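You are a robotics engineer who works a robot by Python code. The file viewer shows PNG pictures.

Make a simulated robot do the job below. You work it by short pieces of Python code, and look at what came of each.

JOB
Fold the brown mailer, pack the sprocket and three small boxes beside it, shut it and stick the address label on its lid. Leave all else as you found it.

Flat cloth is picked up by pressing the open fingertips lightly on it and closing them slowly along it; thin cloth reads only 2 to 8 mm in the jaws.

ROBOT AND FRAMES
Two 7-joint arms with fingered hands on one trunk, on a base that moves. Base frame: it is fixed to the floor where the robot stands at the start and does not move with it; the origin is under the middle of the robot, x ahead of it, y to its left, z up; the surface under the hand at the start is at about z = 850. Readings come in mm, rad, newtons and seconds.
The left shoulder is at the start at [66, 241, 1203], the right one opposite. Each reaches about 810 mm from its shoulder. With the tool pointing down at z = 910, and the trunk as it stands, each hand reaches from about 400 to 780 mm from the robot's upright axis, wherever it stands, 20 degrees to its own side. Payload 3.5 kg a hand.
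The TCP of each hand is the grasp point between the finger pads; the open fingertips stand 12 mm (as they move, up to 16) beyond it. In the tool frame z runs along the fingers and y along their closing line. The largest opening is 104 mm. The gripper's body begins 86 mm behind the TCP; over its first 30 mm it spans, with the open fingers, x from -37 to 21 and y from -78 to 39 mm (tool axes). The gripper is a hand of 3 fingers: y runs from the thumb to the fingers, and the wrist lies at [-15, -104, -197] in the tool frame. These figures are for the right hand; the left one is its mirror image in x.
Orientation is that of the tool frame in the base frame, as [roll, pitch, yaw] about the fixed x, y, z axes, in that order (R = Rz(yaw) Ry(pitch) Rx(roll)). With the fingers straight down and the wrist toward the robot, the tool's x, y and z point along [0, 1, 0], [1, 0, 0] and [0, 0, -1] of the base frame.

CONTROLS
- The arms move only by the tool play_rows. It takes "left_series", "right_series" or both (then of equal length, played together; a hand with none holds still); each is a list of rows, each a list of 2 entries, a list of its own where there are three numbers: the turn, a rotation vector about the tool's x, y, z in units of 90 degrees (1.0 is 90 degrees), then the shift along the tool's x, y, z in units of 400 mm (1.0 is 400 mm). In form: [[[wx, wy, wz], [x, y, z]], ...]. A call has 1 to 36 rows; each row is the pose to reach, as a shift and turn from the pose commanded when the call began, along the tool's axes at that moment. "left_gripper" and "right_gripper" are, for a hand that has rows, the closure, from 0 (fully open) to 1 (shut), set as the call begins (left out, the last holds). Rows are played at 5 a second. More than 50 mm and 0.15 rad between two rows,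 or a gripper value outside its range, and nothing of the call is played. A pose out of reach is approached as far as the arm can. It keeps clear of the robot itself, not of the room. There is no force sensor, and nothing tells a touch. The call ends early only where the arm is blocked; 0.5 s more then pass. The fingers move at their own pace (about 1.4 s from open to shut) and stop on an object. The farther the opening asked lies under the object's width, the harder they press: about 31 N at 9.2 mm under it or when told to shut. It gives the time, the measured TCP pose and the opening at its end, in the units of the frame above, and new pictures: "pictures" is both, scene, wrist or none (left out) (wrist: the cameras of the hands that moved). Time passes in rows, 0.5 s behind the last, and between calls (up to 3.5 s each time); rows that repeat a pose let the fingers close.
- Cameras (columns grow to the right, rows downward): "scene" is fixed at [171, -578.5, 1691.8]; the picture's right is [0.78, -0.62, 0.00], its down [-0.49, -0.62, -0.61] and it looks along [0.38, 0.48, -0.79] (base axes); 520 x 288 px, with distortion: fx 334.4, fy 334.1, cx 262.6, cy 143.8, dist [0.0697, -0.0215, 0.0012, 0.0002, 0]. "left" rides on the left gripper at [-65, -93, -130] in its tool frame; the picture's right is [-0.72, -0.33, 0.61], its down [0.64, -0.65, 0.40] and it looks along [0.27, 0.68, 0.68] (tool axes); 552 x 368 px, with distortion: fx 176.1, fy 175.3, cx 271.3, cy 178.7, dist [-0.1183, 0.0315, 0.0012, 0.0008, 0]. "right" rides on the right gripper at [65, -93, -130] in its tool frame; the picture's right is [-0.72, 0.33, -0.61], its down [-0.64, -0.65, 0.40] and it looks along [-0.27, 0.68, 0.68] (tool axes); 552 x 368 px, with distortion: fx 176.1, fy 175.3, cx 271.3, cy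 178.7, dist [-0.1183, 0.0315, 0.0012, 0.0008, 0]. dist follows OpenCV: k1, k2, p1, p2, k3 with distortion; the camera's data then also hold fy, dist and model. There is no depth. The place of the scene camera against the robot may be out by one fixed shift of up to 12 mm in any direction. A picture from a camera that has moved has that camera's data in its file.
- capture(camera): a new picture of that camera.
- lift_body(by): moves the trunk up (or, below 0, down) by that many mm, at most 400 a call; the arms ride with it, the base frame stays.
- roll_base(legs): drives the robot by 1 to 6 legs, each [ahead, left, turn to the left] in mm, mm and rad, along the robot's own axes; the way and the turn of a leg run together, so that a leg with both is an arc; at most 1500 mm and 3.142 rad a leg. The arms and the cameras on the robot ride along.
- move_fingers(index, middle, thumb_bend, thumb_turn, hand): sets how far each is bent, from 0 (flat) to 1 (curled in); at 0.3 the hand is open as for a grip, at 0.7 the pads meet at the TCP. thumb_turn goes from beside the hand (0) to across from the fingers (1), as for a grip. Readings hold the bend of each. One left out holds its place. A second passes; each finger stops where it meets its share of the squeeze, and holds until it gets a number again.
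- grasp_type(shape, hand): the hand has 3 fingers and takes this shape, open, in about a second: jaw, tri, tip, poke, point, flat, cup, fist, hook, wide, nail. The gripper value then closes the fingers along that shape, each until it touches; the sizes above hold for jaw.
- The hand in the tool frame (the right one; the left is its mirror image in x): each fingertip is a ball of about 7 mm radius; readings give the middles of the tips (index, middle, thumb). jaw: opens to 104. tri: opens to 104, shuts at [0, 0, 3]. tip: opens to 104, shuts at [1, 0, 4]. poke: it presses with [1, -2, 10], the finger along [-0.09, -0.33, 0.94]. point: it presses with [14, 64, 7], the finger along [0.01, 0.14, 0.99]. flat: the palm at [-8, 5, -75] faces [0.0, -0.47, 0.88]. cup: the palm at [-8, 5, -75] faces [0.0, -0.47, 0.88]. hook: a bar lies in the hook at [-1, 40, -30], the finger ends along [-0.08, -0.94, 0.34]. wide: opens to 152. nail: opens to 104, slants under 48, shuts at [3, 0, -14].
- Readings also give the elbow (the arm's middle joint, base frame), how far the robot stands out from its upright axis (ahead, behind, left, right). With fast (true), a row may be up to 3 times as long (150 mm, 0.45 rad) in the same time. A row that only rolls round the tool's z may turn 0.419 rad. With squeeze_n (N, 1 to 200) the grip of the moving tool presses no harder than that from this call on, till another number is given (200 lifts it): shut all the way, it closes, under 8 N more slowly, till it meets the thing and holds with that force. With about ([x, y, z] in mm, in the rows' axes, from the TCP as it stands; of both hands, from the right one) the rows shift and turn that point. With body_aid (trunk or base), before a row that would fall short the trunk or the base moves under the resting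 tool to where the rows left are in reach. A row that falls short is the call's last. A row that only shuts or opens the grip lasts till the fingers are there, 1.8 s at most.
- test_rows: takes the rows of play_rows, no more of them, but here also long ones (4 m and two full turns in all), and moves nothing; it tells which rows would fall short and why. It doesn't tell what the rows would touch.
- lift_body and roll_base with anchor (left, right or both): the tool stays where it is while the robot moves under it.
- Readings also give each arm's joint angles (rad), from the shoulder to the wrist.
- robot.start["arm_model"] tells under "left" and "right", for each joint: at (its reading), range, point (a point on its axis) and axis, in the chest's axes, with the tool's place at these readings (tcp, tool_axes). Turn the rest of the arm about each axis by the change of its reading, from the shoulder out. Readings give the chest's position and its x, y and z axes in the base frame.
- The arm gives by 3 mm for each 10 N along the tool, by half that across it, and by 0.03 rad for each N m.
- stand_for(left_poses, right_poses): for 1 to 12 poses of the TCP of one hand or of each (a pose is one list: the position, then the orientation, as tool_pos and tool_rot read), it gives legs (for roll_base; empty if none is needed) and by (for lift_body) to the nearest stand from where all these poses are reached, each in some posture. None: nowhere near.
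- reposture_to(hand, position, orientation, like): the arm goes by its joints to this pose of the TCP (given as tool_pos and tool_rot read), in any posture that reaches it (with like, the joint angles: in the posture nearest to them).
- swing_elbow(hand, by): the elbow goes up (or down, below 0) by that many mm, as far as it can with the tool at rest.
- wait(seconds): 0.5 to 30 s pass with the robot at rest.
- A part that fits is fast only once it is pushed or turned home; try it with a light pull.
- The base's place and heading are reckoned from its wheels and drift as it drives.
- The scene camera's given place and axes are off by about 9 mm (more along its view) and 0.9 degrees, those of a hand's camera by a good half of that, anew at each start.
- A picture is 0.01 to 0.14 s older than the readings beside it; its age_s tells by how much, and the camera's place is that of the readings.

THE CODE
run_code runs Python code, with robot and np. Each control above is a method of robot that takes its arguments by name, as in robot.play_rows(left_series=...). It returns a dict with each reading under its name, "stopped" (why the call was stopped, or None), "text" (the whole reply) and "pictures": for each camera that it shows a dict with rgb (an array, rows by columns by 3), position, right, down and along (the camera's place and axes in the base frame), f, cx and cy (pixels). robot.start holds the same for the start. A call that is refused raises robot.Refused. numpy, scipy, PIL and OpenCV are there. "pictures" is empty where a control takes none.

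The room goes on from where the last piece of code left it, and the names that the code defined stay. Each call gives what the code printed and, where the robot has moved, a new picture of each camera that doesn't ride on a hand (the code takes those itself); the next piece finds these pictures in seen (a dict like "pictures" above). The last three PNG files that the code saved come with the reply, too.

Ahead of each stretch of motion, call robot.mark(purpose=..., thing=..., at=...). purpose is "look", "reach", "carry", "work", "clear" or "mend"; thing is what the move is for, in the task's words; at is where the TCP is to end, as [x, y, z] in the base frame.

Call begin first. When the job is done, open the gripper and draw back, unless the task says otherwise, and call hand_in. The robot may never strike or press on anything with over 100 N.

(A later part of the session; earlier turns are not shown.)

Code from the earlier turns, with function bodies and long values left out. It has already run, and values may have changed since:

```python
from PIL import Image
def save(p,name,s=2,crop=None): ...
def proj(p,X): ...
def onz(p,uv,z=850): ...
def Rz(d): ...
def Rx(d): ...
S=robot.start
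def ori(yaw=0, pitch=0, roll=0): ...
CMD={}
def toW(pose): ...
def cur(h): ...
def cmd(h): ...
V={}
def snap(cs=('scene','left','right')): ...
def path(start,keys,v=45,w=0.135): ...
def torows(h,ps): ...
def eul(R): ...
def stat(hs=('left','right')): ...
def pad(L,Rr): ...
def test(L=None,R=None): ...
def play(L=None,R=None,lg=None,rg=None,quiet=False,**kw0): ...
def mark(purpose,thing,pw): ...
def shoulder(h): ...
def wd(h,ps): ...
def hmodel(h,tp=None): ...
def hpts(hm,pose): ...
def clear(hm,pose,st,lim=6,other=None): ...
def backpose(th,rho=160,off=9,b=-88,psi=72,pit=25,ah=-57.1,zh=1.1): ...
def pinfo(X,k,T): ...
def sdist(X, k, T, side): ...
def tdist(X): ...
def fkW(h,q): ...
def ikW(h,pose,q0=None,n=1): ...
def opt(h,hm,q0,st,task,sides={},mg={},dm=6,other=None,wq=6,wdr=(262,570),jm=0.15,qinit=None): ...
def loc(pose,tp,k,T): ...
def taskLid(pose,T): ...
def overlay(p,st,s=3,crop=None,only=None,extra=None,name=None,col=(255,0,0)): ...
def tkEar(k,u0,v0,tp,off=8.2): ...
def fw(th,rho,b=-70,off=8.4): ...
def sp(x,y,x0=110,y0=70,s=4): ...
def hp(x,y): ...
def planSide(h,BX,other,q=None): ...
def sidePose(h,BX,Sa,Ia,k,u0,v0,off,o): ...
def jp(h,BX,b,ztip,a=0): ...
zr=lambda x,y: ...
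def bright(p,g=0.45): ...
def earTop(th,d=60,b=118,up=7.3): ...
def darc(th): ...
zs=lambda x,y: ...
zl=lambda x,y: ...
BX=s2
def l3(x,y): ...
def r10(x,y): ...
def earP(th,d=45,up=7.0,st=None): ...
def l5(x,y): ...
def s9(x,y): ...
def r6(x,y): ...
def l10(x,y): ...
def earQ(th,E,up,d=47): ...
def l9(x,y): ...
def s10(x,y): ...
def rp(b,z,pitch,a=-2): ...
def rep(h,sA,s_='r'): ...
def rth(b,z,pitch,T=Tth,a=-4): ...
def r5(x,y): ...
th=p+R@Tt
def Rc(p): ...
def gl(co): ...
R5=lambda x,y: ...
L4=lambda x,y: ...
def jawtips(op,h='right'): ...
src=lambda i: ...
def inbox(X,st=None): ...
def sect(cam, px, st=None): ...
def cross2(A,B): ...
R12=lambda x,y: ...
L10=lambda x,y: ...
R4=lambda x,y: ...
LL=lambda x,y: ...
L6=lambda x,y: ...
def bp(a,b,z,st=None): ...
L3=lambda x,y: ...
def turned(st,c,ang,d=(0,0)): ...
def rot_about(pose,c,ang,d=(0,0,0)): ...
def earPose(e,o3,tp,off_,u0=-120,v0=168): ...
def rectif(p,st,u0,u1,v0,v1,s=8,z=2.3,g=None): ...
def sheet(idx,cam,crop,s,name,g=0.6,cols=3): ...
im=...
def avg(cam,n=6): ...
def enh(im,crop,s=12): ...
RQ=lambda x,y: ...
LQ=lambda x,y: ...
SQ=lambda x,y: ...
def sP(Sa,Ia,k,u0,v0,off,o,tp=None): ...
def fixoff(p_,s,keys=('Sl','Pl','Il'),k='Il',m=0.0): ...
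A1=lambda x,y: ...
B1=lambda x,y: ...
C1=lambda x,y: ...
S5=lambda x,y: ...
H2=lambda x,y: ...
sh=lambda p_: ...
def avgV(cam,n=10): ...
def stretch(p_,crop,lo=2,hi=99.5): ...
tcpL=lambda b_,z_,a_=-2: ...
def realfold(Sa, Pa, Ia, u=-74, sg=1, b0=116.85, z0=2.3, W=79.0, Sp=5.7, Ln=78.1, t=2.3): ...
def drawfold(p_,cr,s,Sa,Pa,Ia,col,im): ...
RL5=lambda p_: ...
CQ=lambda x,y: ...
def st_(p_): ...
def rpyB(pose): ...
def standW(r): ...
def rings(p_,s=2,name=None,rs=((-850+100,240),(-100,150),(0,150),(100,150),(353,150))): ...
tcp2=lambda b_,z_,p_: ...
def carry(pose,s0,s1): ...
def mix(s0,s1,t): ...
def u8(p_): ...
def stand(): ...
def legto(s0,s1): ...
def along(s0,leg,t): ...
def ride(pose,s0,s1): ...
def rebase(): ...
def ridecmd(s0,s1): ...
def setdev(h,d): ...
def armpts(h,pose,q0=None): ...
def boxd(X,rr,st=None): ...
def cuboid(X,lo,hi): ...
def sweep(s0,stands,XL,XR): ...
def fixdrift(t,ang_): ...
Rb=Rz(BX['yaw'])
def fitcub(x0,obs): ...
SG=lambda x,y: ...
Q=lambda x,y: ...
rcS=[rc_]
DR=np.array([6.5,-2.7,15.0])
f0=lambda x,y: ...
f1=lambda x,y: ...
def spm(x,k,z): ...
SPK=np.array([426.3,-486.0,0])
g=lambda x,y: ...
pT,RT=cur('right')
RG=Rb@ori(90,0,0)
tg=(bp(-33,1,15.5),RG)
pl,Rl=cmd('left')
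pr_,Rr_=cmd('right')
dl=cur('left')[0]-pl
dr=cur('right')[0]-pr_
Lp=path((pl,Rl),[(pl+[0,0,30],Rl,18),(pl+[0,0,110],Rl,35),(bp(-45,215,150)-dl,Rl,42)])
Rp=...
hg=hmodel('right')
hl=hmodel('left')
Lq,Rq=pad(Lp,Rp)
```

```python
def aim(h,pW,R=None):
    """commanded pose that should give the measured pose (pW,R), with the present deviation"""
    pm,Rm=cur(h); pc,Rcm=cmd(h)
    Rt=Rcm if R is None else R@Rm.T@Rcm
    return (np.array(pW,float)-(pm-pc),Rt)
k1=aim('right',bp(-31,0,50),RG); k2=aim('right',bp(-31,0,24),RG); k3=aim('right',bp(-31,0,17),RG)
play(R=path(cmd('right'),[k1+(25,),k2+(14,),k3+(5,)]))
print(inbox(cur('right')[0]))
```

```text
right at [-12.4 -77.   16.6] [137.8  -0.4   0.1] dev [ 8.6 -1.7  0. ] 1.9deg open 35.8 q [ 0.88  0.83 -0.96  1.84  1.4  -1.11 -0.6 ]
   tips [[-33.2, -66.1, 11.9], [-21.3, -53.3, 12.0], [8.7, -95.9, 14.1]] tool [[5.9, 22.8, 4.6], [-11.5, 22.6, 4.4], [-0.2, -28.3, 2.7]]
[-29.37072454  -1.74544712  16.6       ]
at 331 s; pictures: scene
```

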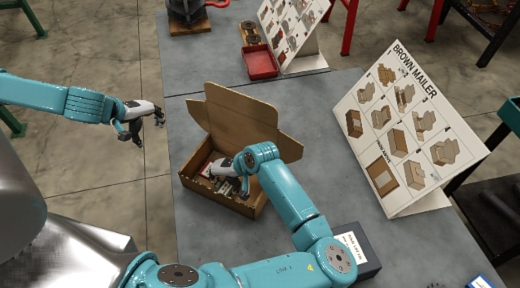

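```python
k=aim('right',bp(-30,4.5,15.6))
play(R=path(cmd('right'),[k+(4,)]),quiet=True)
mark('clear','small box (green)',bp(-30,4.5,120))
play(R=[cmd('right')]*2,rg=0.54)
snap(); save(V['right'],'r.png',4,crop=(170,110,400,300)); save(V['left'],'l.png',4,crop=(300,30,552,230)); save(V['scene'],'s.png',6,crop=(380,200,520,288))
print(inbox(cur('right')[0]))
```

```text
right at [-16.3 -73.8  14.7] [137.8  -0.    0.1] dev [ 9.7 -2.3 -0.9] 1.6deg open 48.5 q [ 0.88  0.81 -0.96  1.84  1.39 -1.11 -0.59]
   tips [[-44.5, -56.2, 10.2], [-31.6, -45.1, 10.7], [7.7, -95.1, 11.4]] tool [[5.9, 32.7, 4.5], [-11.0, 30.7, 4.0], [-0.4, -32.1, 3.3]]
[-29.66258744   3.29982949  14.7       ]
at 333 s; pictures: scene, r.png, l.png, s.png
```

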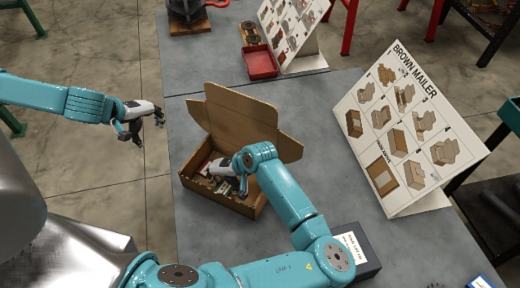

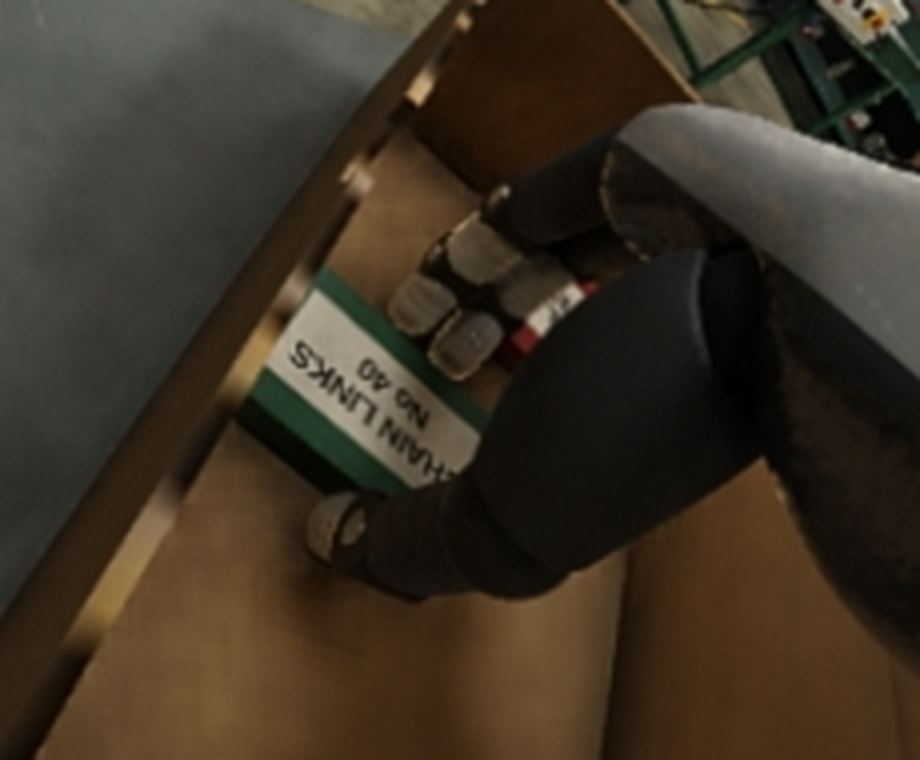

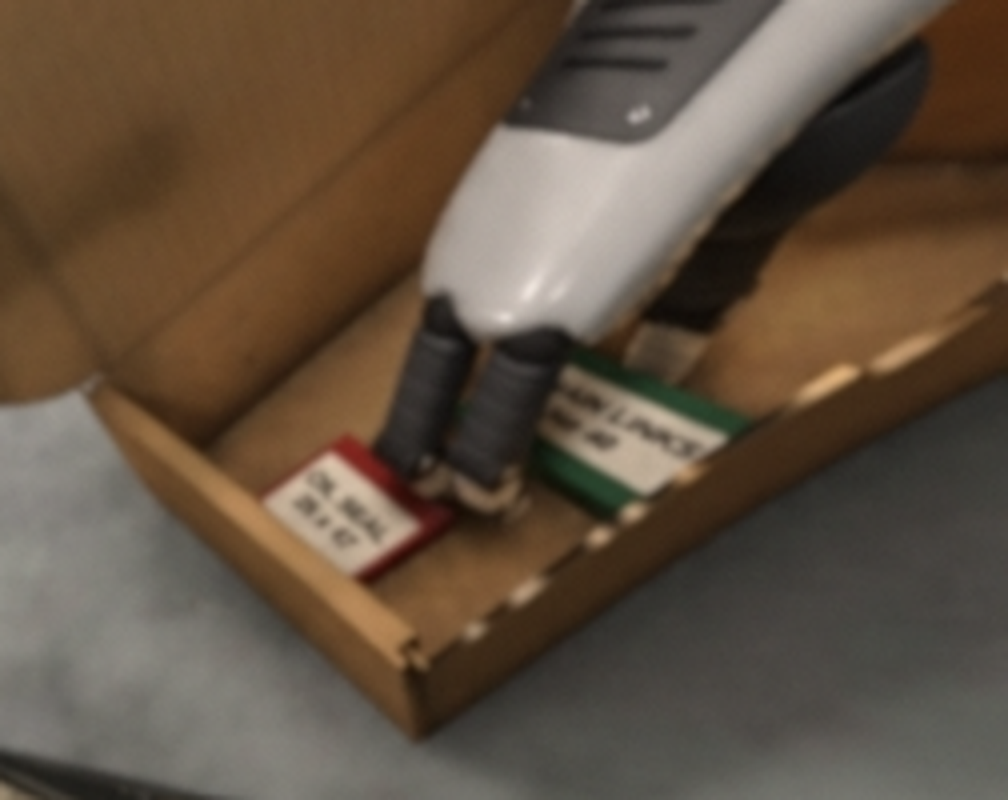

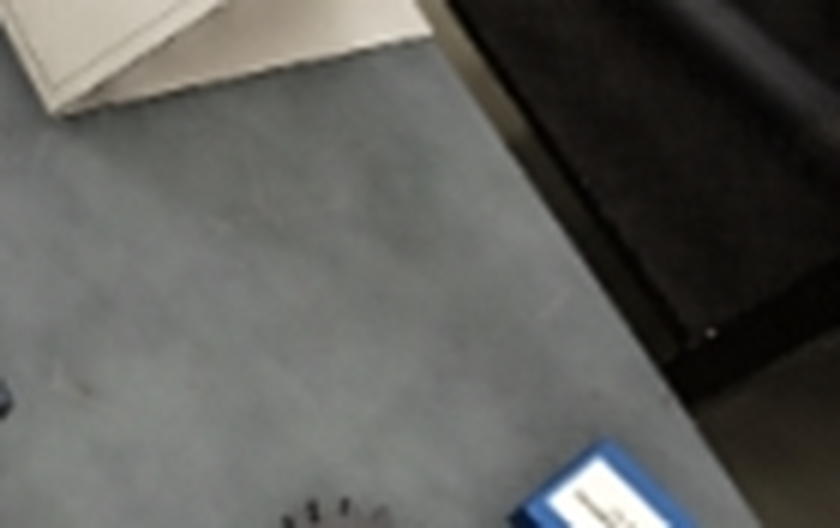

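```python
BLU=np.array([530.5,-484.7,0]); print(shoulder('right').round())
for yaw,pit in ((18.5,0),(14,0),(18.5,3),(14,3),(14,4),(18.5,5),(12,5),(18.5,8)):
    R_=ori(yaw,pit,0); p_=BLU+[0,0,13]+Rz(yaw)@[2.5,2.5,0]
    d=np.array([7,-5,14.5])
    print(yaw,pit,wd('right',[(p_,R_),(p_-d,R_),(p_+[0,0,50],R_)]))
    kw={'right_series':torows('right',[(bp(-30,4,130),RG),(np.array([330,-400,130.]),ori(40)),(p_-d+[0,0,60],R_),(p_-d,R_)])}
    print('   ',robot.test_rows(**kw)['text'][:420].replace('\n',' | '))
```

```text
[-126. -448.  353.]
18.5 0 [588, 584, 578]
    every row is in reach | right fingertips at the last pose, as now bent (base frame): [[766.0, -723.0, 865.0], [762.0, -740.0, 865.0], [701.0, -722.0, 865.0]]
14 0 [584, 580, 574]
    every row is in reach | right fingertips at the last pose, as now bent (base frame): [[767.0, -726.0, 865.0], [761.0, -743.0, 865.0], [702.0, -720.0, 865.0]]
18.5 3 [581, 577, 570]
    every row is in reach | right fingertips at the last pose, as now bent (base frame): [[766.0, -723.0, 867.0], [763.0, -740.0, 867.0], [701.0, -722.0, 863.0]]
14 3 [576, 573, 565]
    every row is in reach | right fingertips at the last pose, as now bent (base frame): [[767.0, -726.0, 867.0], [762.0, -743.0, 867.0], [702.0, -720.0, 863.0]]
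14 4 [574, 571, 563]
    every row is in reach | right fingertips at the last pose, as now bent (base frame): [[767.0, -726.0, 868.0], [762.0, -743.0, 868.0], [702.0, -720.0, 862.0]]
18.5 5 [576, 573, 565]
    every row is in reach | right fingertips at the last pose, as now bent (base frame): [[766.0, -723.0, 868.0], [763.0, -740.0, 868.0], [701.0, -723.0, 862.0]]
12 5 [570, 566, 558]
    every row is in reach | right fingertips at the last pose, as now bent (base frame): [[767.0, -727.0, 868.0], [761.0, -744.0, 868.0], [702.0, -719.0, 862.0]]
18.5 8 [570, 567, 558]
    every row is in reach | right fingertips at the last pose, as now bent (base frame): [[766.0, -723.0, 870.0], [763.0, -740.0, 870.0], [702.0, -723.0, 860.0]]
at 333 s; pictures: scene
```

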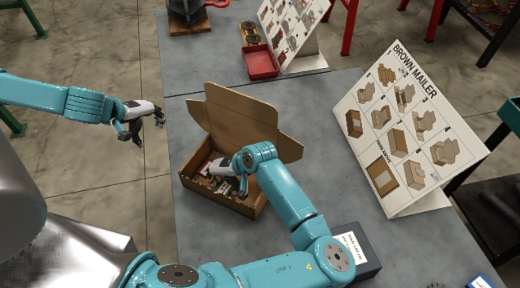

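```python
import re, ast
def truecmd(h):
    def ft(sh):
        t=robot.test_rows(**{h+'_series':[[[0,0,0],list(sh)]]})['text']
        m=re.search(r'base frame\): (\[\[.*?\]\])',t); return np.array(ast.literal_eval(m.group(1))).mean(0)
    cols=[]
    for k in range(3):
        e=np.zeros(3); e[k]=2.0; cols.append((ft(e)-ft(-e))/1600)
    M=np.array(cols).T; U,s_,Vt=np.linalg.svd(M); R_=U@Vt
    p_=ft([0,0,0])-R_@np.array(S[h+'_fingertips']).mean(0)
    return (p_,R_),s_
for h in ('left','right'):
    T_,s_=truecmd(h); pw,Rw=toW(T_); print(h,s_.round(3),'true cmd',pw.round(1),eul(Rw),'| book',cmd(h)[0].round(1),eul(cmd(h)[1]),'| meas',cur(h)[0].round(1),eul(cur(h)[1]))
```

```text
left [1. 1. 1.] true cmd [-184.8   57.9  148.7] [47.9  0.7 -0.3] | book [-184.5   55.   141.1] [48. -0.  0.] | meas [-186.7   56.5  147.3] [48.   0.7 -0.2]
right [1. 1. 1.] true cmd [-16.6 -73.6  15.3] [137.9  -0.3  -0.1] | book [-26.  -71.5  15.6] [138.2   1.4   0.5] | meas [-16.3 -73.8  14.7] [137.8  -0.    0.1]
at 333 s; pictures: scene
```

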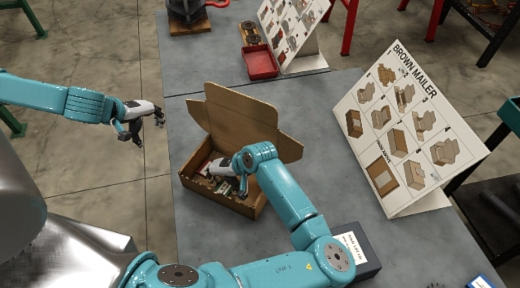

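```python
def sync(hs=('left','right')):
    for h in hs: CMD[h]=truecmd(h)[0]
sync()
for yaw,pit in ((18.5,0),(15,0),(18.5,2),(15,2),(15,3),(18.5,4),(14,4)):
    R_=ori(yaw,pit,0); p_=BLU+[0,0,12.5]+Rz(yaw)@[1.5,2.5,0]
    kw={'right_series':torows('right',[(bp(-30,4,130),RG),(np.array([330,-400,130.]),ori(40)),(p_+[0,0,60],R_),(p_,R_)])}
    print(yaw,pit,wd('right',[(p_,R_)]),robot.test_rows(**kw)['text'][:520].replace('\n',' | '))
```

```text
18.5 0 [587] right hand would fall short: row 4 (row 4: the arm is stretched; short by 10.0 mm and 0.0 rad; the last pose is in reach with the trunk moved by -50.0 mm; with body_aid the robot looks for a place from which the rows are in reach) | right fingertips at the last pose, as now bent (base frame): [[765.0, -722.0, 858.0], [762.0, -739.0, 858.0], [700.0, -722.0, 859.0]]
15 0 [584] every row is in reach | right fingertips at the last pose, as now bent (base frame): [[766.0, -725.0, 858.0], [761.0, -741.0, 858.0], [700.0, -720.0, 859.0]]
18.5 2 [582] every row is in reach | right fingertips at the last pose, as now bent (base frame): [[765.0, -723.0, 859.0], [762.0, -739.0, 859.0], [700.0, -722.0, 858.0]]
15 2 [579] every row is in reach | right fingertips at the last pose, as now bent (base frame): [[766.0, -725.0, 859.0], [761.0, -741.0, 859.0], [701.0, -720.0, 858.0]]
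15 3 [576] every row is in reach | right fingertips at the last pose, as now bent (base frame): [[766.0, -725.0, 860.0], [761.0, -741.0, 860.0], [701.0, -720.0, 857.0]]
18.5 4 [578] every row is in reach | right fingertips at the last pose, as now bent (base frame): [[765.0, -723.0, 860.0], [762.0, -739.0, 860.0], [700.0, -722.0, 857.0]]
14 4 [573] every row is in reach | right fingertips at the last pose, as now bent (base frame): [[766.0, -725.0, 860.0], [761.0, -742.0, 860.0], [701.0, -720.0, 857.0]]
at 333 s; pictures: scene
```

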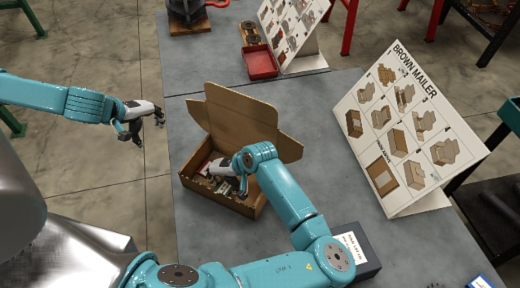

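```python
RBl=ori(16,3,0); pB=BLU+[0,0,12.7]+Rz(16)@[1.5,2.5,0]
p0,R0=cmd('right')
mark('clear','small box (green)',p0+[0,0,100])
play(R=path((p0,R0),[(p0+[0,0,25],R0,13),(p0+[0,0,100],R0,40)]),quiet=True)
Rp=path(cmd('right'),[(bp(-28,-60,135),Rb@ori(84),40),(bp(-22,-190,135),Rb@ori(62),46),(np.array([330,-380,125.]),Rb@ori(0),46),(pB+[-18,0,62],RBl,44)])
hg=hmodel('right',jawtips(74))
print(len(Rp),[ (min(clear(hg,r,BX,lim=60).values(),default=99), round((cuboid(hpts(hg,r),(160,-395,0),(325,-254,68))-hg[2]).min())) for r in Rp])
mark('reach','small box (blue)',pB)
play(R=Rp,rg=0.31)
snap(); pr=avgV('right',3); save(u8(pr),'r.png',2); save(V['left'],'l.png',4,crop=(300,30,552,230)); save(V['scene'],'s.png',6,crop=(150,100,330,240))
```

```text
19 [(48, 176), (43, 150), (50, 113), (42, 80), (48, 59), (43, 55), (49, 54), (99, 53), (99, 52), (99, 50), (99, 49), (99, 48), (99, 47), (99, 50), (99, 49), (99, 67), (99, 96), (99, 129), (99, 142)]
right at [ 511.9 -477.9   72.9] [15.9  3.1  0.1] dev [-1.3  4.  -1.8] 0.1deg open 71.8 q [ 0.63  1.61 -0.97  0.92  1.85 -0.53  0.06]
   tips [[550.2, -459.1, 70.8], [556.9, -476.9, 71.3], [469.9, -490.4, 68.0]] tool [[7.5, 41.8, 4.4], [-11.4, 43.3, 3.9], [-0.5, -44.1, 2.5]]
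at 339 s; pictures: scene, r.png, l.png, s.png
```

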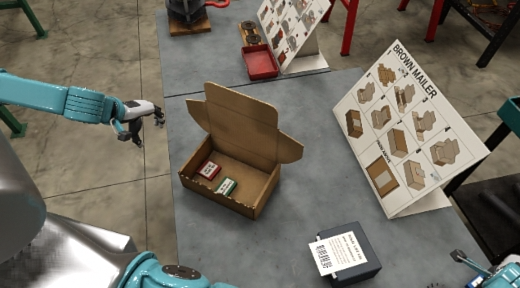

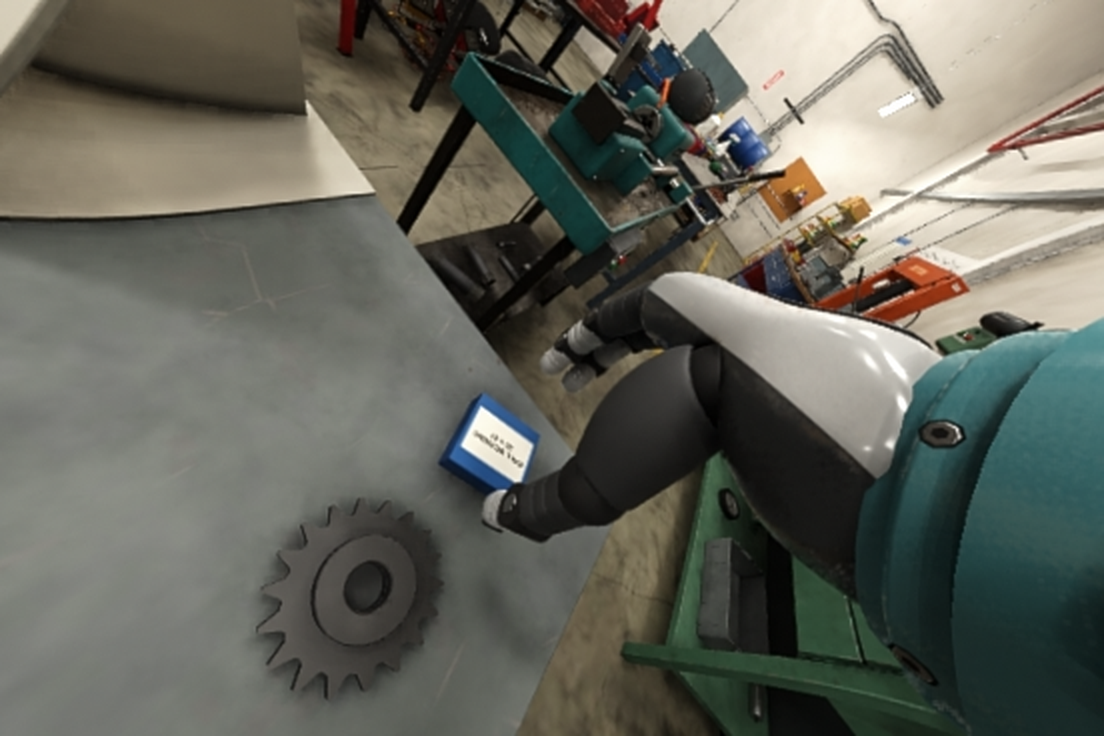

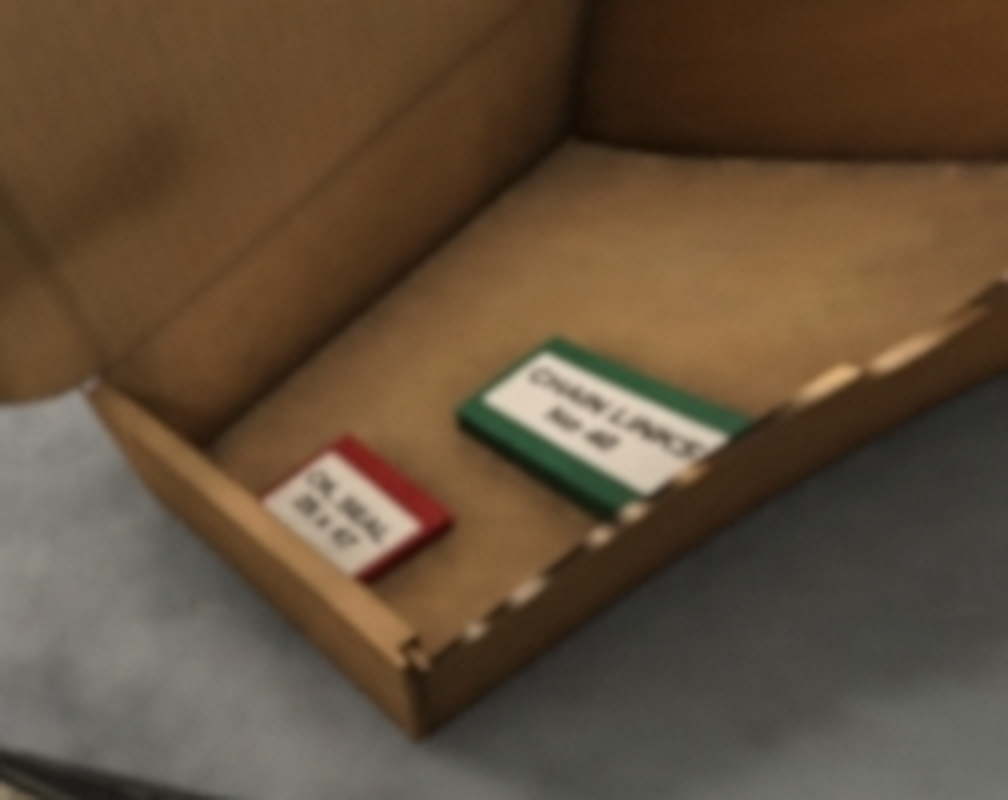

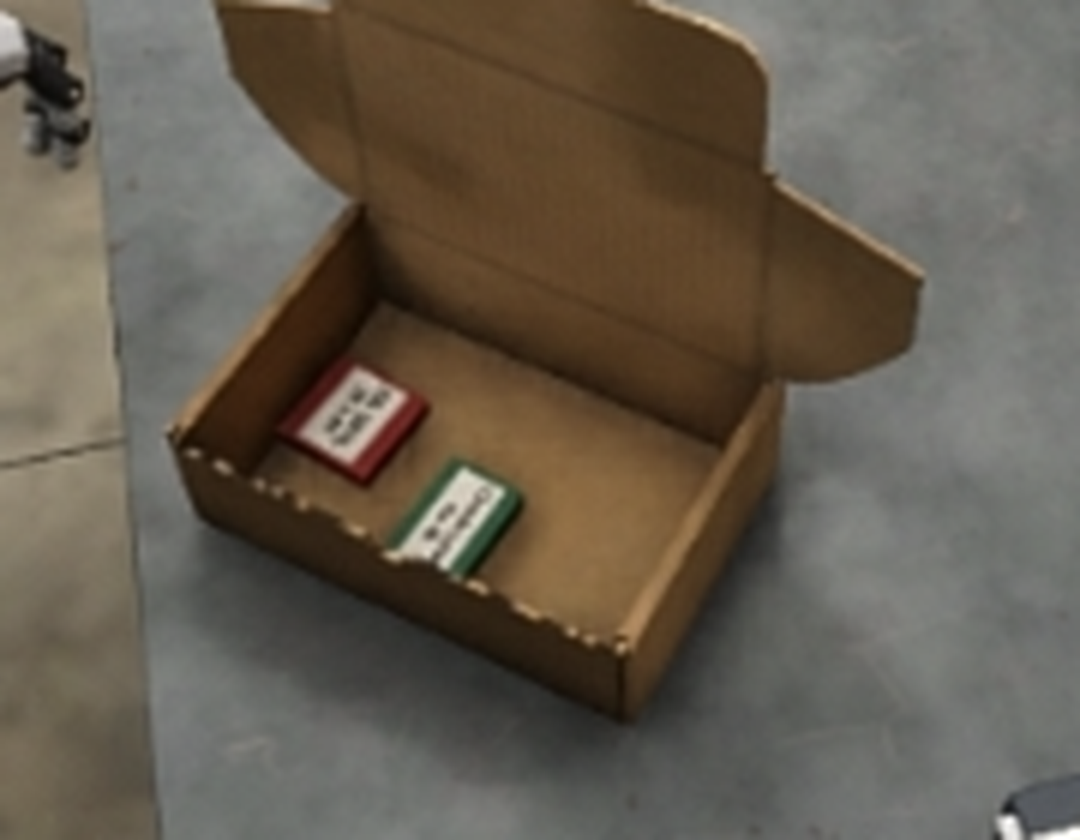

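```python
rcS.append(pr)
q_=dict(pr); q_['rgb']=np.clip(255*(np.asarray(pr['rgb'],float)/255)**0.7,0,255).astype(np.uint8)
im=Image.fromarray(q_['rgb']).crop((120,185,290,360)).resize((170*7,175*7),Image.LANCZOS); d=ImageDraw.Draw(im)
def dr(X,c):
    uv=(proj(pr,X)+.5-[120,185])*7
    d.line([tuple(u) for u in uv],fill=c,width=1)
cs=[(1,1),(1,-1),(-1,-1),(-1,1),(1,1)]
for z in (0,13.6): dr([BLU+Rz(18.5)@[25.5*i,25.5*j,z] for i,j in cs],'red')
th=np.linspace(0,2*np.pi,60)
for r_,z in ((40,5.5),(22.5,13.8)): dr(np.c_[SPK[0]+r_*np.cos(th),SPK[1]+r_*np.sin(th),0*th+z],'yellow')
im.save('r.png')
```

```text
Traceback (most recent call last):
  File "code276", line 3, in <module>
    im=Image.fromarray(q_['rgb']).crop((120,185,290,360)).resize((170*7,175*7),Image.LANCZOS); d=ImageDraw.Draw(im)
                                                                                                 ^^^^^^^^^
NameError: name 'ImageDraw' is not defined
at 339 s; pictures: none, as the robot has not moved
```

```python
from PIL import ImageDraw
def drawon(p_,crop,s,curves,name,gam=0.7):
    a_=np.clip(255*(np.asarray(p_['rgb'],float)/255)**gam,0,255).astype(np.uint8)
    im=Image.fromarray(a_).crop(crop).resize((int((crop[2]-crop[0])*s),int((crop[3]-crop[1])*s)),Image.LANCZOS); d=ImageDraw.Draw(im)
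    for X,c in curves:
        uv=(proj(p_,X)+.5-np.array(crop[:2]))*s
        if len(uv)==1: d.ellipse([uv[0,0]-3,uv[0,1]-3,uv[0,0]+3,uv[0,1]+3],outline=c)
        else: d.line([tuple(u) for u in uv],fill=c,width=1)
    im.save(name)
cs=[(1,1),(1,-1),(-1,-1),(-1,1),(1,1)]; th=np.linspace(0,2*np.pi,60)
circ=lambda c,r_,z: np.c_[c[0]+r_*np.cos(th),c[1]+r_*np.sin(th),0*th+z]
drawon(pr,(120,185,290,360),7,[([BLU+Rz(18.5)@[25.5*i,25.5*j,z] for i,j in cs],'red') for z in (0,13.6)]+[(circ(SPK,40,5.5),'yellow'),(circ(SPK,22.5,13.8),'yellow')],'r.png')
```

```text
at 339 s; pictures: r.png
```

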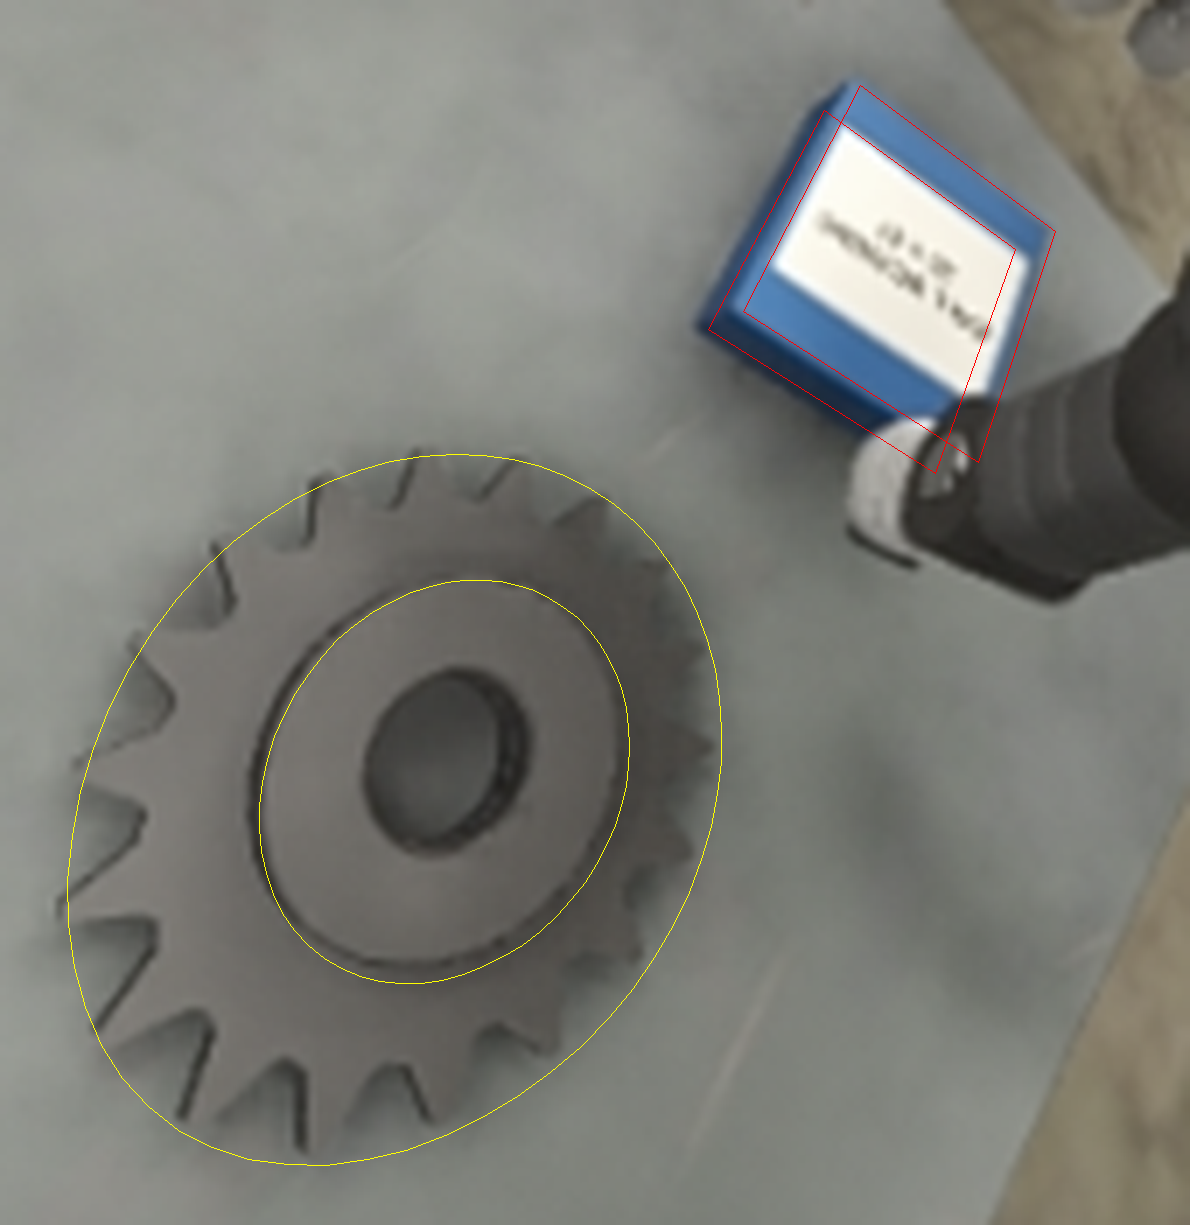

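```python
BLU=np.array([531,-483.2,0]); SPK=np.array([426.5,-484.6,0]); pB=BLU+[0,0,12.7]+Rz(16)@[1.0,2.0,0]
sync(['right']); stat(['right'])
k1=aim('right',pB+[-2,0,24]); k2=aim('right',pB+[0,0,1])
play(R=path(cmd('right'),[k1+(20,),k2+(9,)]))
print(pB)
snap(['right']); save(V['right'],'r.png',4,crop=(170,110,400,300))
```

```text
right at [ 511.9 -477.9   72.9] [15.9  3.1  0.1] dev [-1.6  4.3 -1. ] 0.1deg open 71.8 q [ 0.63  1.61 -0.97  0.92  1.85 -0.53  0.06]
   tips [[550.2, -459.1, 70.8], [556.9, -476.9, 71.3], [469.9, -490.4, 68.0]] tool [[7.5, 41.8, 4.4], [-11.4, 43.3, 3.9], [-0.5, -44.1, 2.5]]
right at [ 530.7 -483.5   15.2] [16.   3.1  0.1] dev [-2.3  1.8  0.5] 0.2deg open 71.8 q [ 0.72  1.32 -0.86  0.48  1.9  -0.59 -0.3 ]
   tips [[569.0, -464.7, 13.1], [575.6, -482.5, 13.6], [488.6, -496.1, 10.3]] tool [[7.5, 41.8, 4.4], [-11.4, 43.3, 3.9], [-0.5, -44.1, 2.5]]
[ 531.40998698 -481.00183925   12.7       ]
at 341 s; pictures: scene, r.png
```

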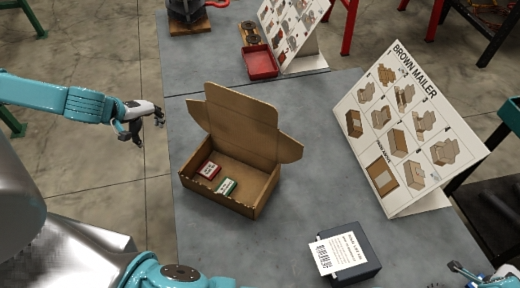

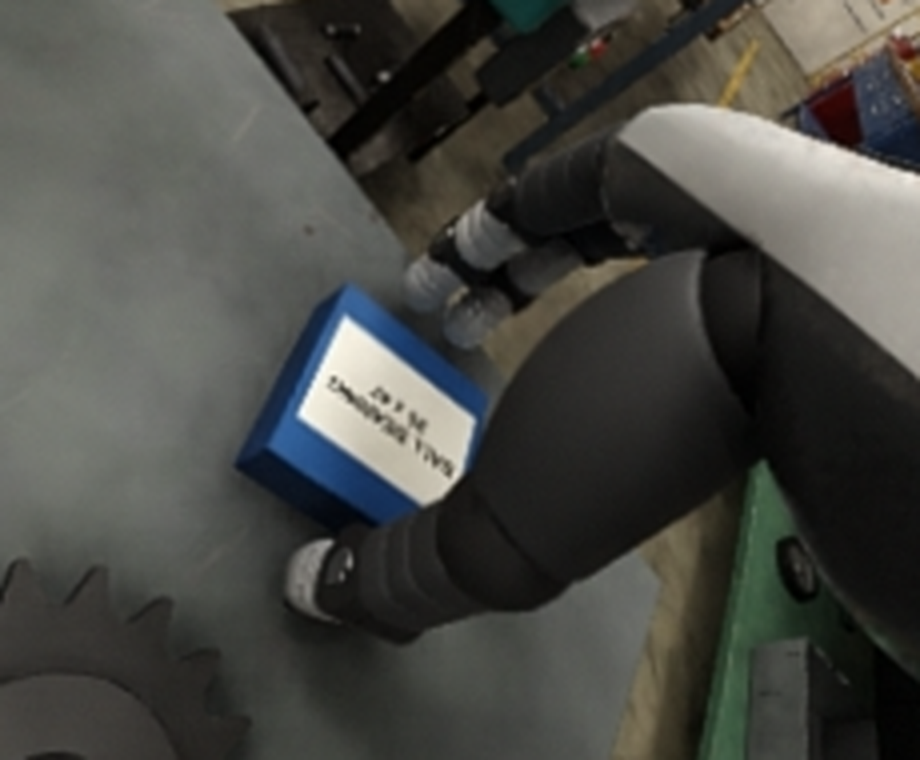

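```python
k=aim('right',[531.2,-482.0,12.3])
play(R=[k],quiet=True); stat(['right'])
play(R=[k]*3,rg=0.66,squeeze_n=14)
snap(['right']); save(V['right'],'r.png',4,crop=(170,110,400,300))
```

```text
right at [ 533.6 -481.9   13.4] [16.1  2.9  0.2] dev [0.1 1.9 1.6] 0.2deg open 72.3 q [ 0.79  1.27 -0.86  0.39  1.88 -0.62 -0.36]
   tips [[571.9, -463.1, 11.1], [578.5, -480.9, 11.7], [490.7, -495.8, 8.3]] tool [[7.5, 41.8, 4.4], [-11.4, 43.3, 3.9], [-1.4, -45.3, 2.8]]
right at [ 533.3 -481.8   13.4] [15.9  2.8  0.1] dev [-0.2  2.1  1.6] 0.2deg open 45.1 q [ 0.79  1.27 -0.86  0.39  1.88 -0.62 -0.36]
   tips [[557.0, -468.4, 11.1], [563.4, -484.2, 10.3], [501.8, -491.1, 8.9]] tool [[6.3, 26.3, 3.6], [-10.6, 28.1, 4.5], [-0.3, -33.1, 2.9]]
at 343 s; pictures: scene, r.png
```

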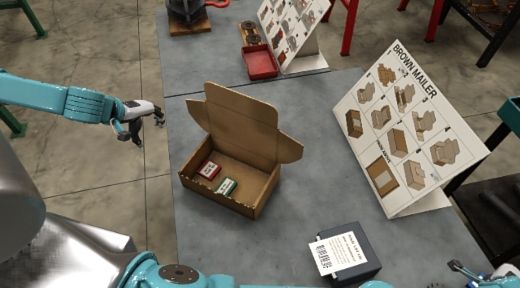

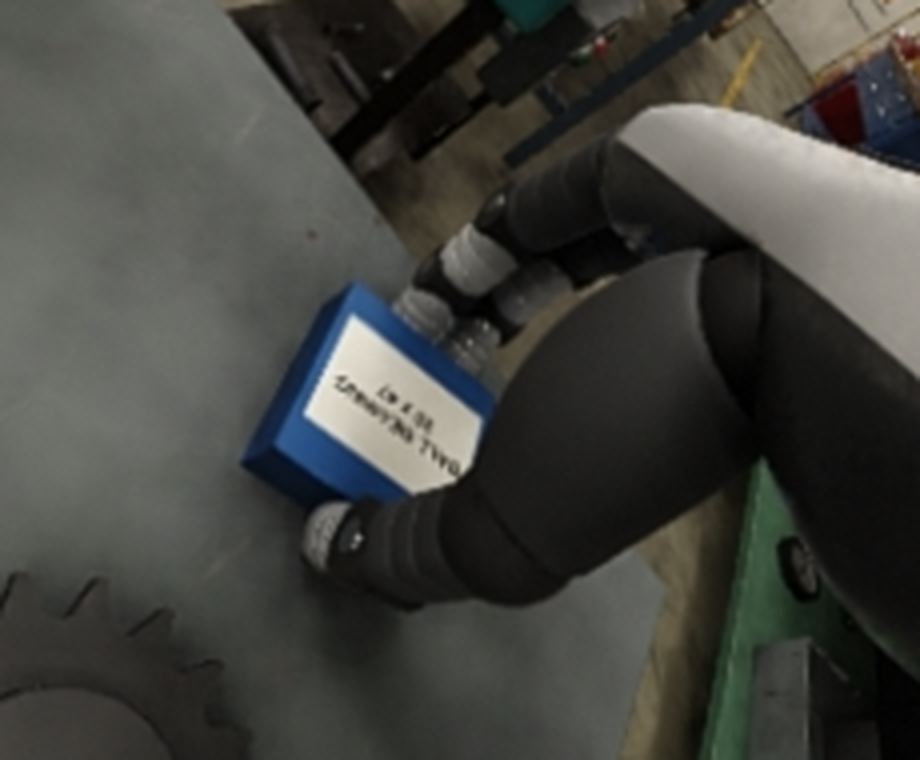

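```python
pT,RT=cur('right')
cn=np.array([(onz(V['right'],uv,13.6)[0]-pT)@RT for uv in (g(355,283),g(270,442))]); print(cn.round(1))
e=cn[0]-cn[1]; e/=np.linalg.norm(e); cB=cn.mean(0)+25.5*np.array([-e[1],e[0],0]); print('centre in tool',cB.round(1),np.degrees(np.arctan2(e[0],e[1])).round(1))
for uv in ((557,338),(458,412)): print('green corner',inbox(onz(V['left'],(300+uv[0]/4-.5,30+uv[1]/4-.5),16)).round(1))
hg=hmodel('right',jawtips(58))
for yaw in (72,76,80):
  for a_ in (33,36):
    R_=Rb@ori(yaw,3,0)
    print(yaw,a_,[({k:v for k,v in clear(hg,(bp(a_,8,z),R_),BX,lim=22).items() if 'base' not in k and 'table' not in k},boxd(armpts('right',(bp(a_,8,z),R_)),45)) for z in (100,16)])
```

```text
[[ 25.5  22.3   0.9]
 [ 25.  -28.7  -1.6]]
centre in tool [-0.2 -2.9 -0.3] 0.6
green corner [[ -1.1 -19.5  16. ]]
green corner [[ 0.3 21.7 16. ]]
72 33 [({'mid-B': 20, 'midTip-B': 19, 'mid-L': 4, 'midTip-L': 12, 'palm-L': 6, 'flange-L': 11, 'link-L': 21, 'flange-T': 11, 'link-T': 10, 'wrist-T': 10}, ('T', 13)), ({'mid-B': 6, 'midTip-B': 14, 'palm-B': 14, 'mid-L': 11, 'palm-L': 7, 'flange-L': 12, 'link-L': 12, 'wrist-L': 11, 'wrist-T': 14, 'link-Dr': 18, 'wrist-Dr': 11}, ('L', 14))]
72 36 [({'mid-B': 18, 'midTip-B': 17, 'mid-L': 1, 'midTip-L': 9, 'palm-L': 3, 'flange-L': 8, 'link-L': 19, 'flange-T': 8, 'link-T': 7, 'wrist-T': 7}, ('T', 10)), ({'mid-B': 3, 'midTip-B': 11, 'palm-B': 12, 'mid-L': 8, 'palm-L': 4, 'flange-L': 9, 'link-L': 9, 'wrist-L': 8, 'wrist-T': 11, 'link-Dr': 15, 'wrist-Dr': 8}, ('L', 11))]
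76 33 [({'mid-B': 22, 'midTip-B': 21, 'mid-L': 7, 'midTip-L': 14, 'palm-L': 7, 'flange-L': 6, 'link-L': 16, 'flange-T': 6, 'link-T': 4, 'wrist-T': 2}, ('T', 6)), ({'mid-B': 9, 'midTip-B': 16, 'palm-B': 15, 'mid-L': 13, 'palm-L': 8, 'flange-L': 8, 'link-L': 6, 'wrist-L': 3, 'wrist-T': 7, 'link-Dr': 12, 'wrist-Dr': 3}, ('L', 6))]
76 36 [({'mid-B': 20, 'midTip-B': 18, 'mid-L': 4, 'midTip-L': 11, 'palm-L': 4, 'flange-L': 3, 'link-L': 14, 'palm-T': 20, 'flange-T': 3, 'link-T': 1, 'wrist-T': 0}, ('T', 3)), ({'mid-B': 6, 'midTip-B': 13, 'palm-B': 12, 'mid-L': 10, 'palm-L': 5, 'flange-L': 5, 'link-L': 3, 'wrist-L': 0, 'wrist-T': 4, 'link-Dr': 10, 'wrist-Dr': 0}, ('L', 3))]
80 33 [({'mid-L': 11, 'midTip-L': 17, 'palm-L': 8, 'flange-L': 2, 'link-L': 11, 'palm-T': 19, 'flange-T': 1, 'link-T': -2, 'wrist-T': -5, 'link-Dr': 20}, ('T', -2)), ({'mid-B': 13, 'midTip-B': 18, 'palm-B': 16, 'mid-L': 15, 'palm-L': 9, 'flange-L': 3, 'link-L': 0, 'wrist-L': -5, 'wrist-T': -1, 'link-Dr': 7, 'wrist-Dr': -5}, ('Dr', -2))]
80 36 [({'mid-B': 21, 'midTip-B': 20, 'mid-L': 8, 'midTip-L': 14, 'palm-L': 5, 'flange-L': -1, 'link-L': 9, 'palm-T': 17, 'flange-T': -2, 'link-T': -5, 'wrist-T': -8, 'link-Dr': 18}, ('T', -5)), ({'mid-B': 10, 'midTip-B': 15, 'palm-B': 13, 'mid-L': 12, 'palm-L': 6, 'flange-L': 0, 'link-L': -3, 'wrist-L': -8, 'link-T': 21, 'wrist-T': -4, 'link-Dr': 4, 'wrist-Dr': -8}, ('Dr', -5))]
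at 343 s; pictures: none, as the robot has not moved
```

```python
for yaw,rl in ((76,-3),(78,-4),(80,-5),(82,-5),(84,-6)):
    R_=Rb@ori(yaw,3,rl); a_=34
    out=[]
    for z,aa in ((100,a_-12),(60,a_-5),(30,a_),(17,a_)):
        c={k:v for k,v in clear(hg,(bp(aa,8,z),R_),BX,lim=30).items() if 'base' not in k and 'table' not in k}
        k=min(c,key=c.get); out.append((k,c[k],boxd(armpts('right',(bp(aa,8,z),R_)),45)))
    print(yaw,rl,out)
```

```text
76 -3 [('mid-L', 20, ('T', 26)), ('mid-L', 14, ('T', 19)), ('mid-B', 9, ('L', 15)), ('mid-B', 10, ('L', 15))]
78 -4 [('mid-L', 22, ('T', 25)), ('mid-L', 16, ('T', 19)), ('wrist-L', 11, ('L', 14)), ('wrist-L', 11, ('L', 14))]
80 -5 [('wrist-T', 22, ('T', 25)), ('wrist-T', 15, ('T', 18)), ('wrist-L', 11, ('L', 13)), ('wrist-L', 11, ('L', 14))]
82 -5 [('wrist-T', 18, ('T', 21)), ('wrist-T', 11, ('T', 14)), ('wrist-L', 7, ('L', 10)), ('wrist-L', 7, ('L', 10))]
84 -6 [('wrist-T', 17, ('T', 20)), ('wrist-T', 10, ('T', 13)), ('wrist-L', 6, ('L', 9)), ('wrist-L', 6, ('L', 9))]
at 343 s; pictures: none, as the robot has not moved
```

```python
sync(['right']); p0,R0=cmd('right'); RB2=Rb@ori(79,3,-4)
Rp=path((p0,R0),[(p0+[-2,0,24],R0,12),(p0+[-25,5,70],R0,30),(np.array([400,-420,122.]),ori(32,3,0),45),(np.array([290,-340,130.]),Rb@ori(15,3,0),46),(bp(-10,-175,132),Rb@ori(62,3,-2),46),(bp(12,-25,122),RB2,42),(bp(22,8,90),RB2,26),(bp(29,8,58),RB2,20)])
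hg=hmodel('right')
print(len(Rp),[ (min([v for k,v in clear(hg,r,BX,lim=60).items() if 'table' not in k and 'base' not in k],default=99), round((cuboid(hpts(hg,r),(160,-395,0),(325,-254,68))-hg[2]).min())) for r in Rp])
mark('carry','small box (blue)',bp(34,8,17))
play(R=Rp)
snap(); save(V['right'],'r.png',2); save(V['left'],'l.png',4,crop=(300,0,552,230)); print(inbox(cur('right')[0]))
```

```text
28 [(99, 113), (99, 117), (99, 122), (99, 132), (99, 145), (99, 130), (99, 100), (99, 73), (99, 57), (99, 48), (99, 47), (99, 48), (99, 50), (99, 50), (99, 50), (99, 51), (99, 51), (46, 51), (38, 55), (41, 69), (38, 95), (35, 124), (34, 156), (32, 190), (26, 202), (20, 205), (17, 195), (14, 185)]
right at [ 19.4 -26.6  58.8] [127.    3.4  -4. ] dev [-0.1  0.5  0.8] 0.4deg open 44.3 q [ 1.    0.82 -0.97  1.79  1.35 -1.03 -0.44]
   tips [[-1.5, -9.2, 56.3], [10.9, 2.5, 56.7], [39.7, -52.5, 54.0]] tool [[6.3, 26.3, 3.6], [-10.6, 28.1, 4.5], [-0.3, -33.1, 2.9]]
[29.28108582  8.38051661 58.8       ]
at 349 s; pictures: scene, r.png, l.png
```

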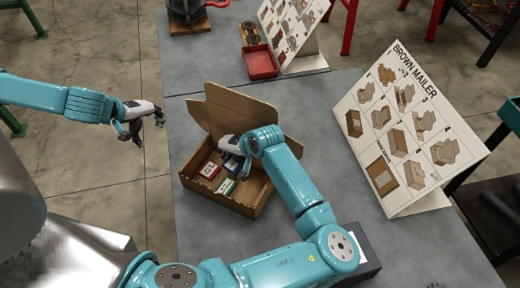

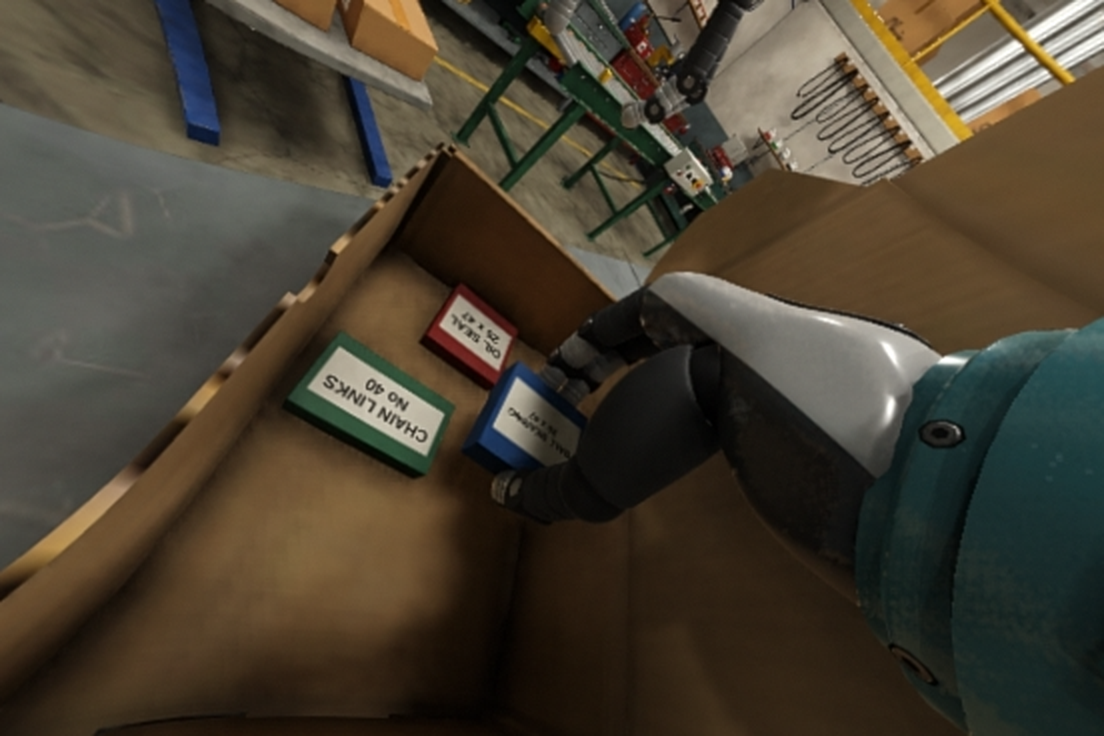

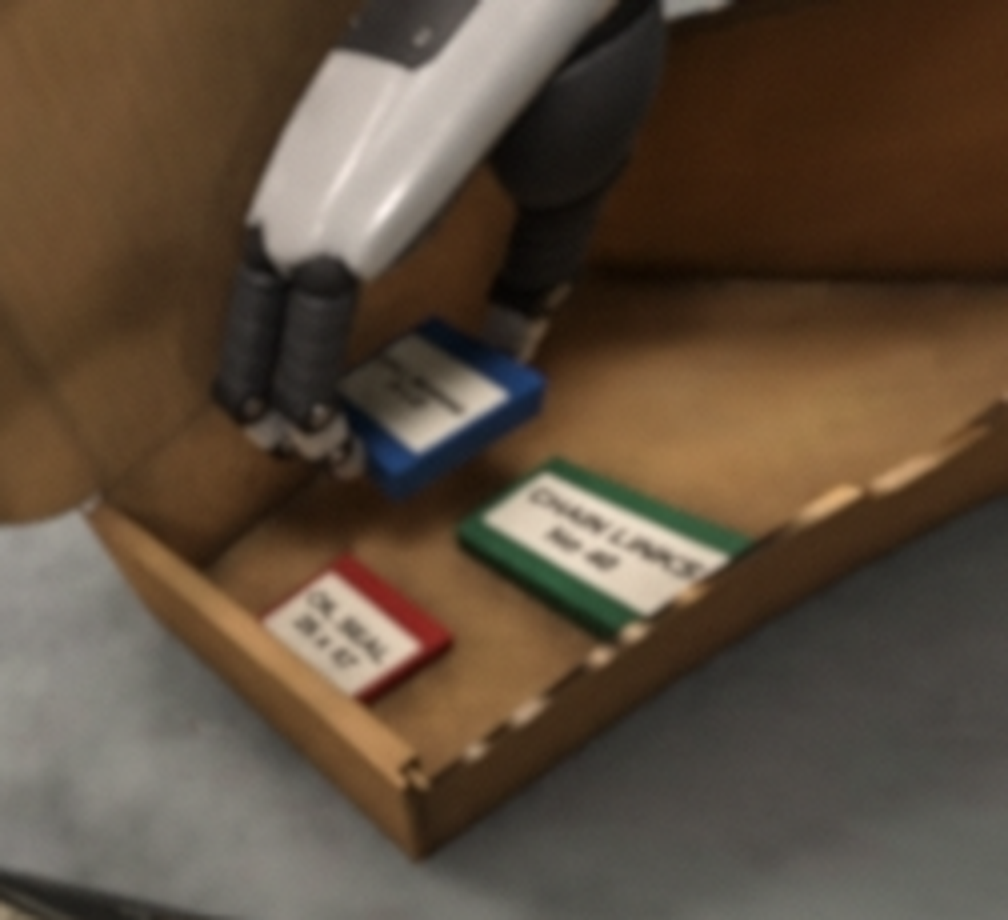

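```python
for uv in ((455,405),(425,474),(342,331)): print('green corner',inbox(onz(V['right'],(uv[0]/2-.5,uv[1]/2-.5),16)).round(1))
k1=aim('right',bp(35,9,30)); k2=aim('right',bp(35,9,17.6))
play(R=path(cmd('right'),[k1+(15,),k2+(7,)]))
snap(); save(V['right'],'r.png',4,crop=(130,110,360,300)); save(V['left'],'l.png',4,crop=(300,0,552,230)); print(inbox(cur('right')[0]))
```

```text
green corner [[ 1.1 19.7 16. ]]
green corner [[ -0.9 -21.8  16. ]]
green corner [[-67.7  22.7  16. ]]
right at [ 21.5 -21.5  16.7] [126.9   2.8  -4.2] dev [-1.3  0.9 -0.1] 0.3deg open 44.3 q [ 0.94  0.78 -1.    1.7   1.32 -0.97 -0.51]
   tips [[0.8, -4.0, 13.9], [13.2, 7.6, 14.4], [41.8, -47.4, 12.2]] tool [[6.3, 26.3, 3.6], [-10.6, 28.1, 4.5], [-0.3, -33.1, 2.9]]
[34.56465992 10.20639852 16.7       ]
at 350 s; pictures: scene, r.png, l.png
```

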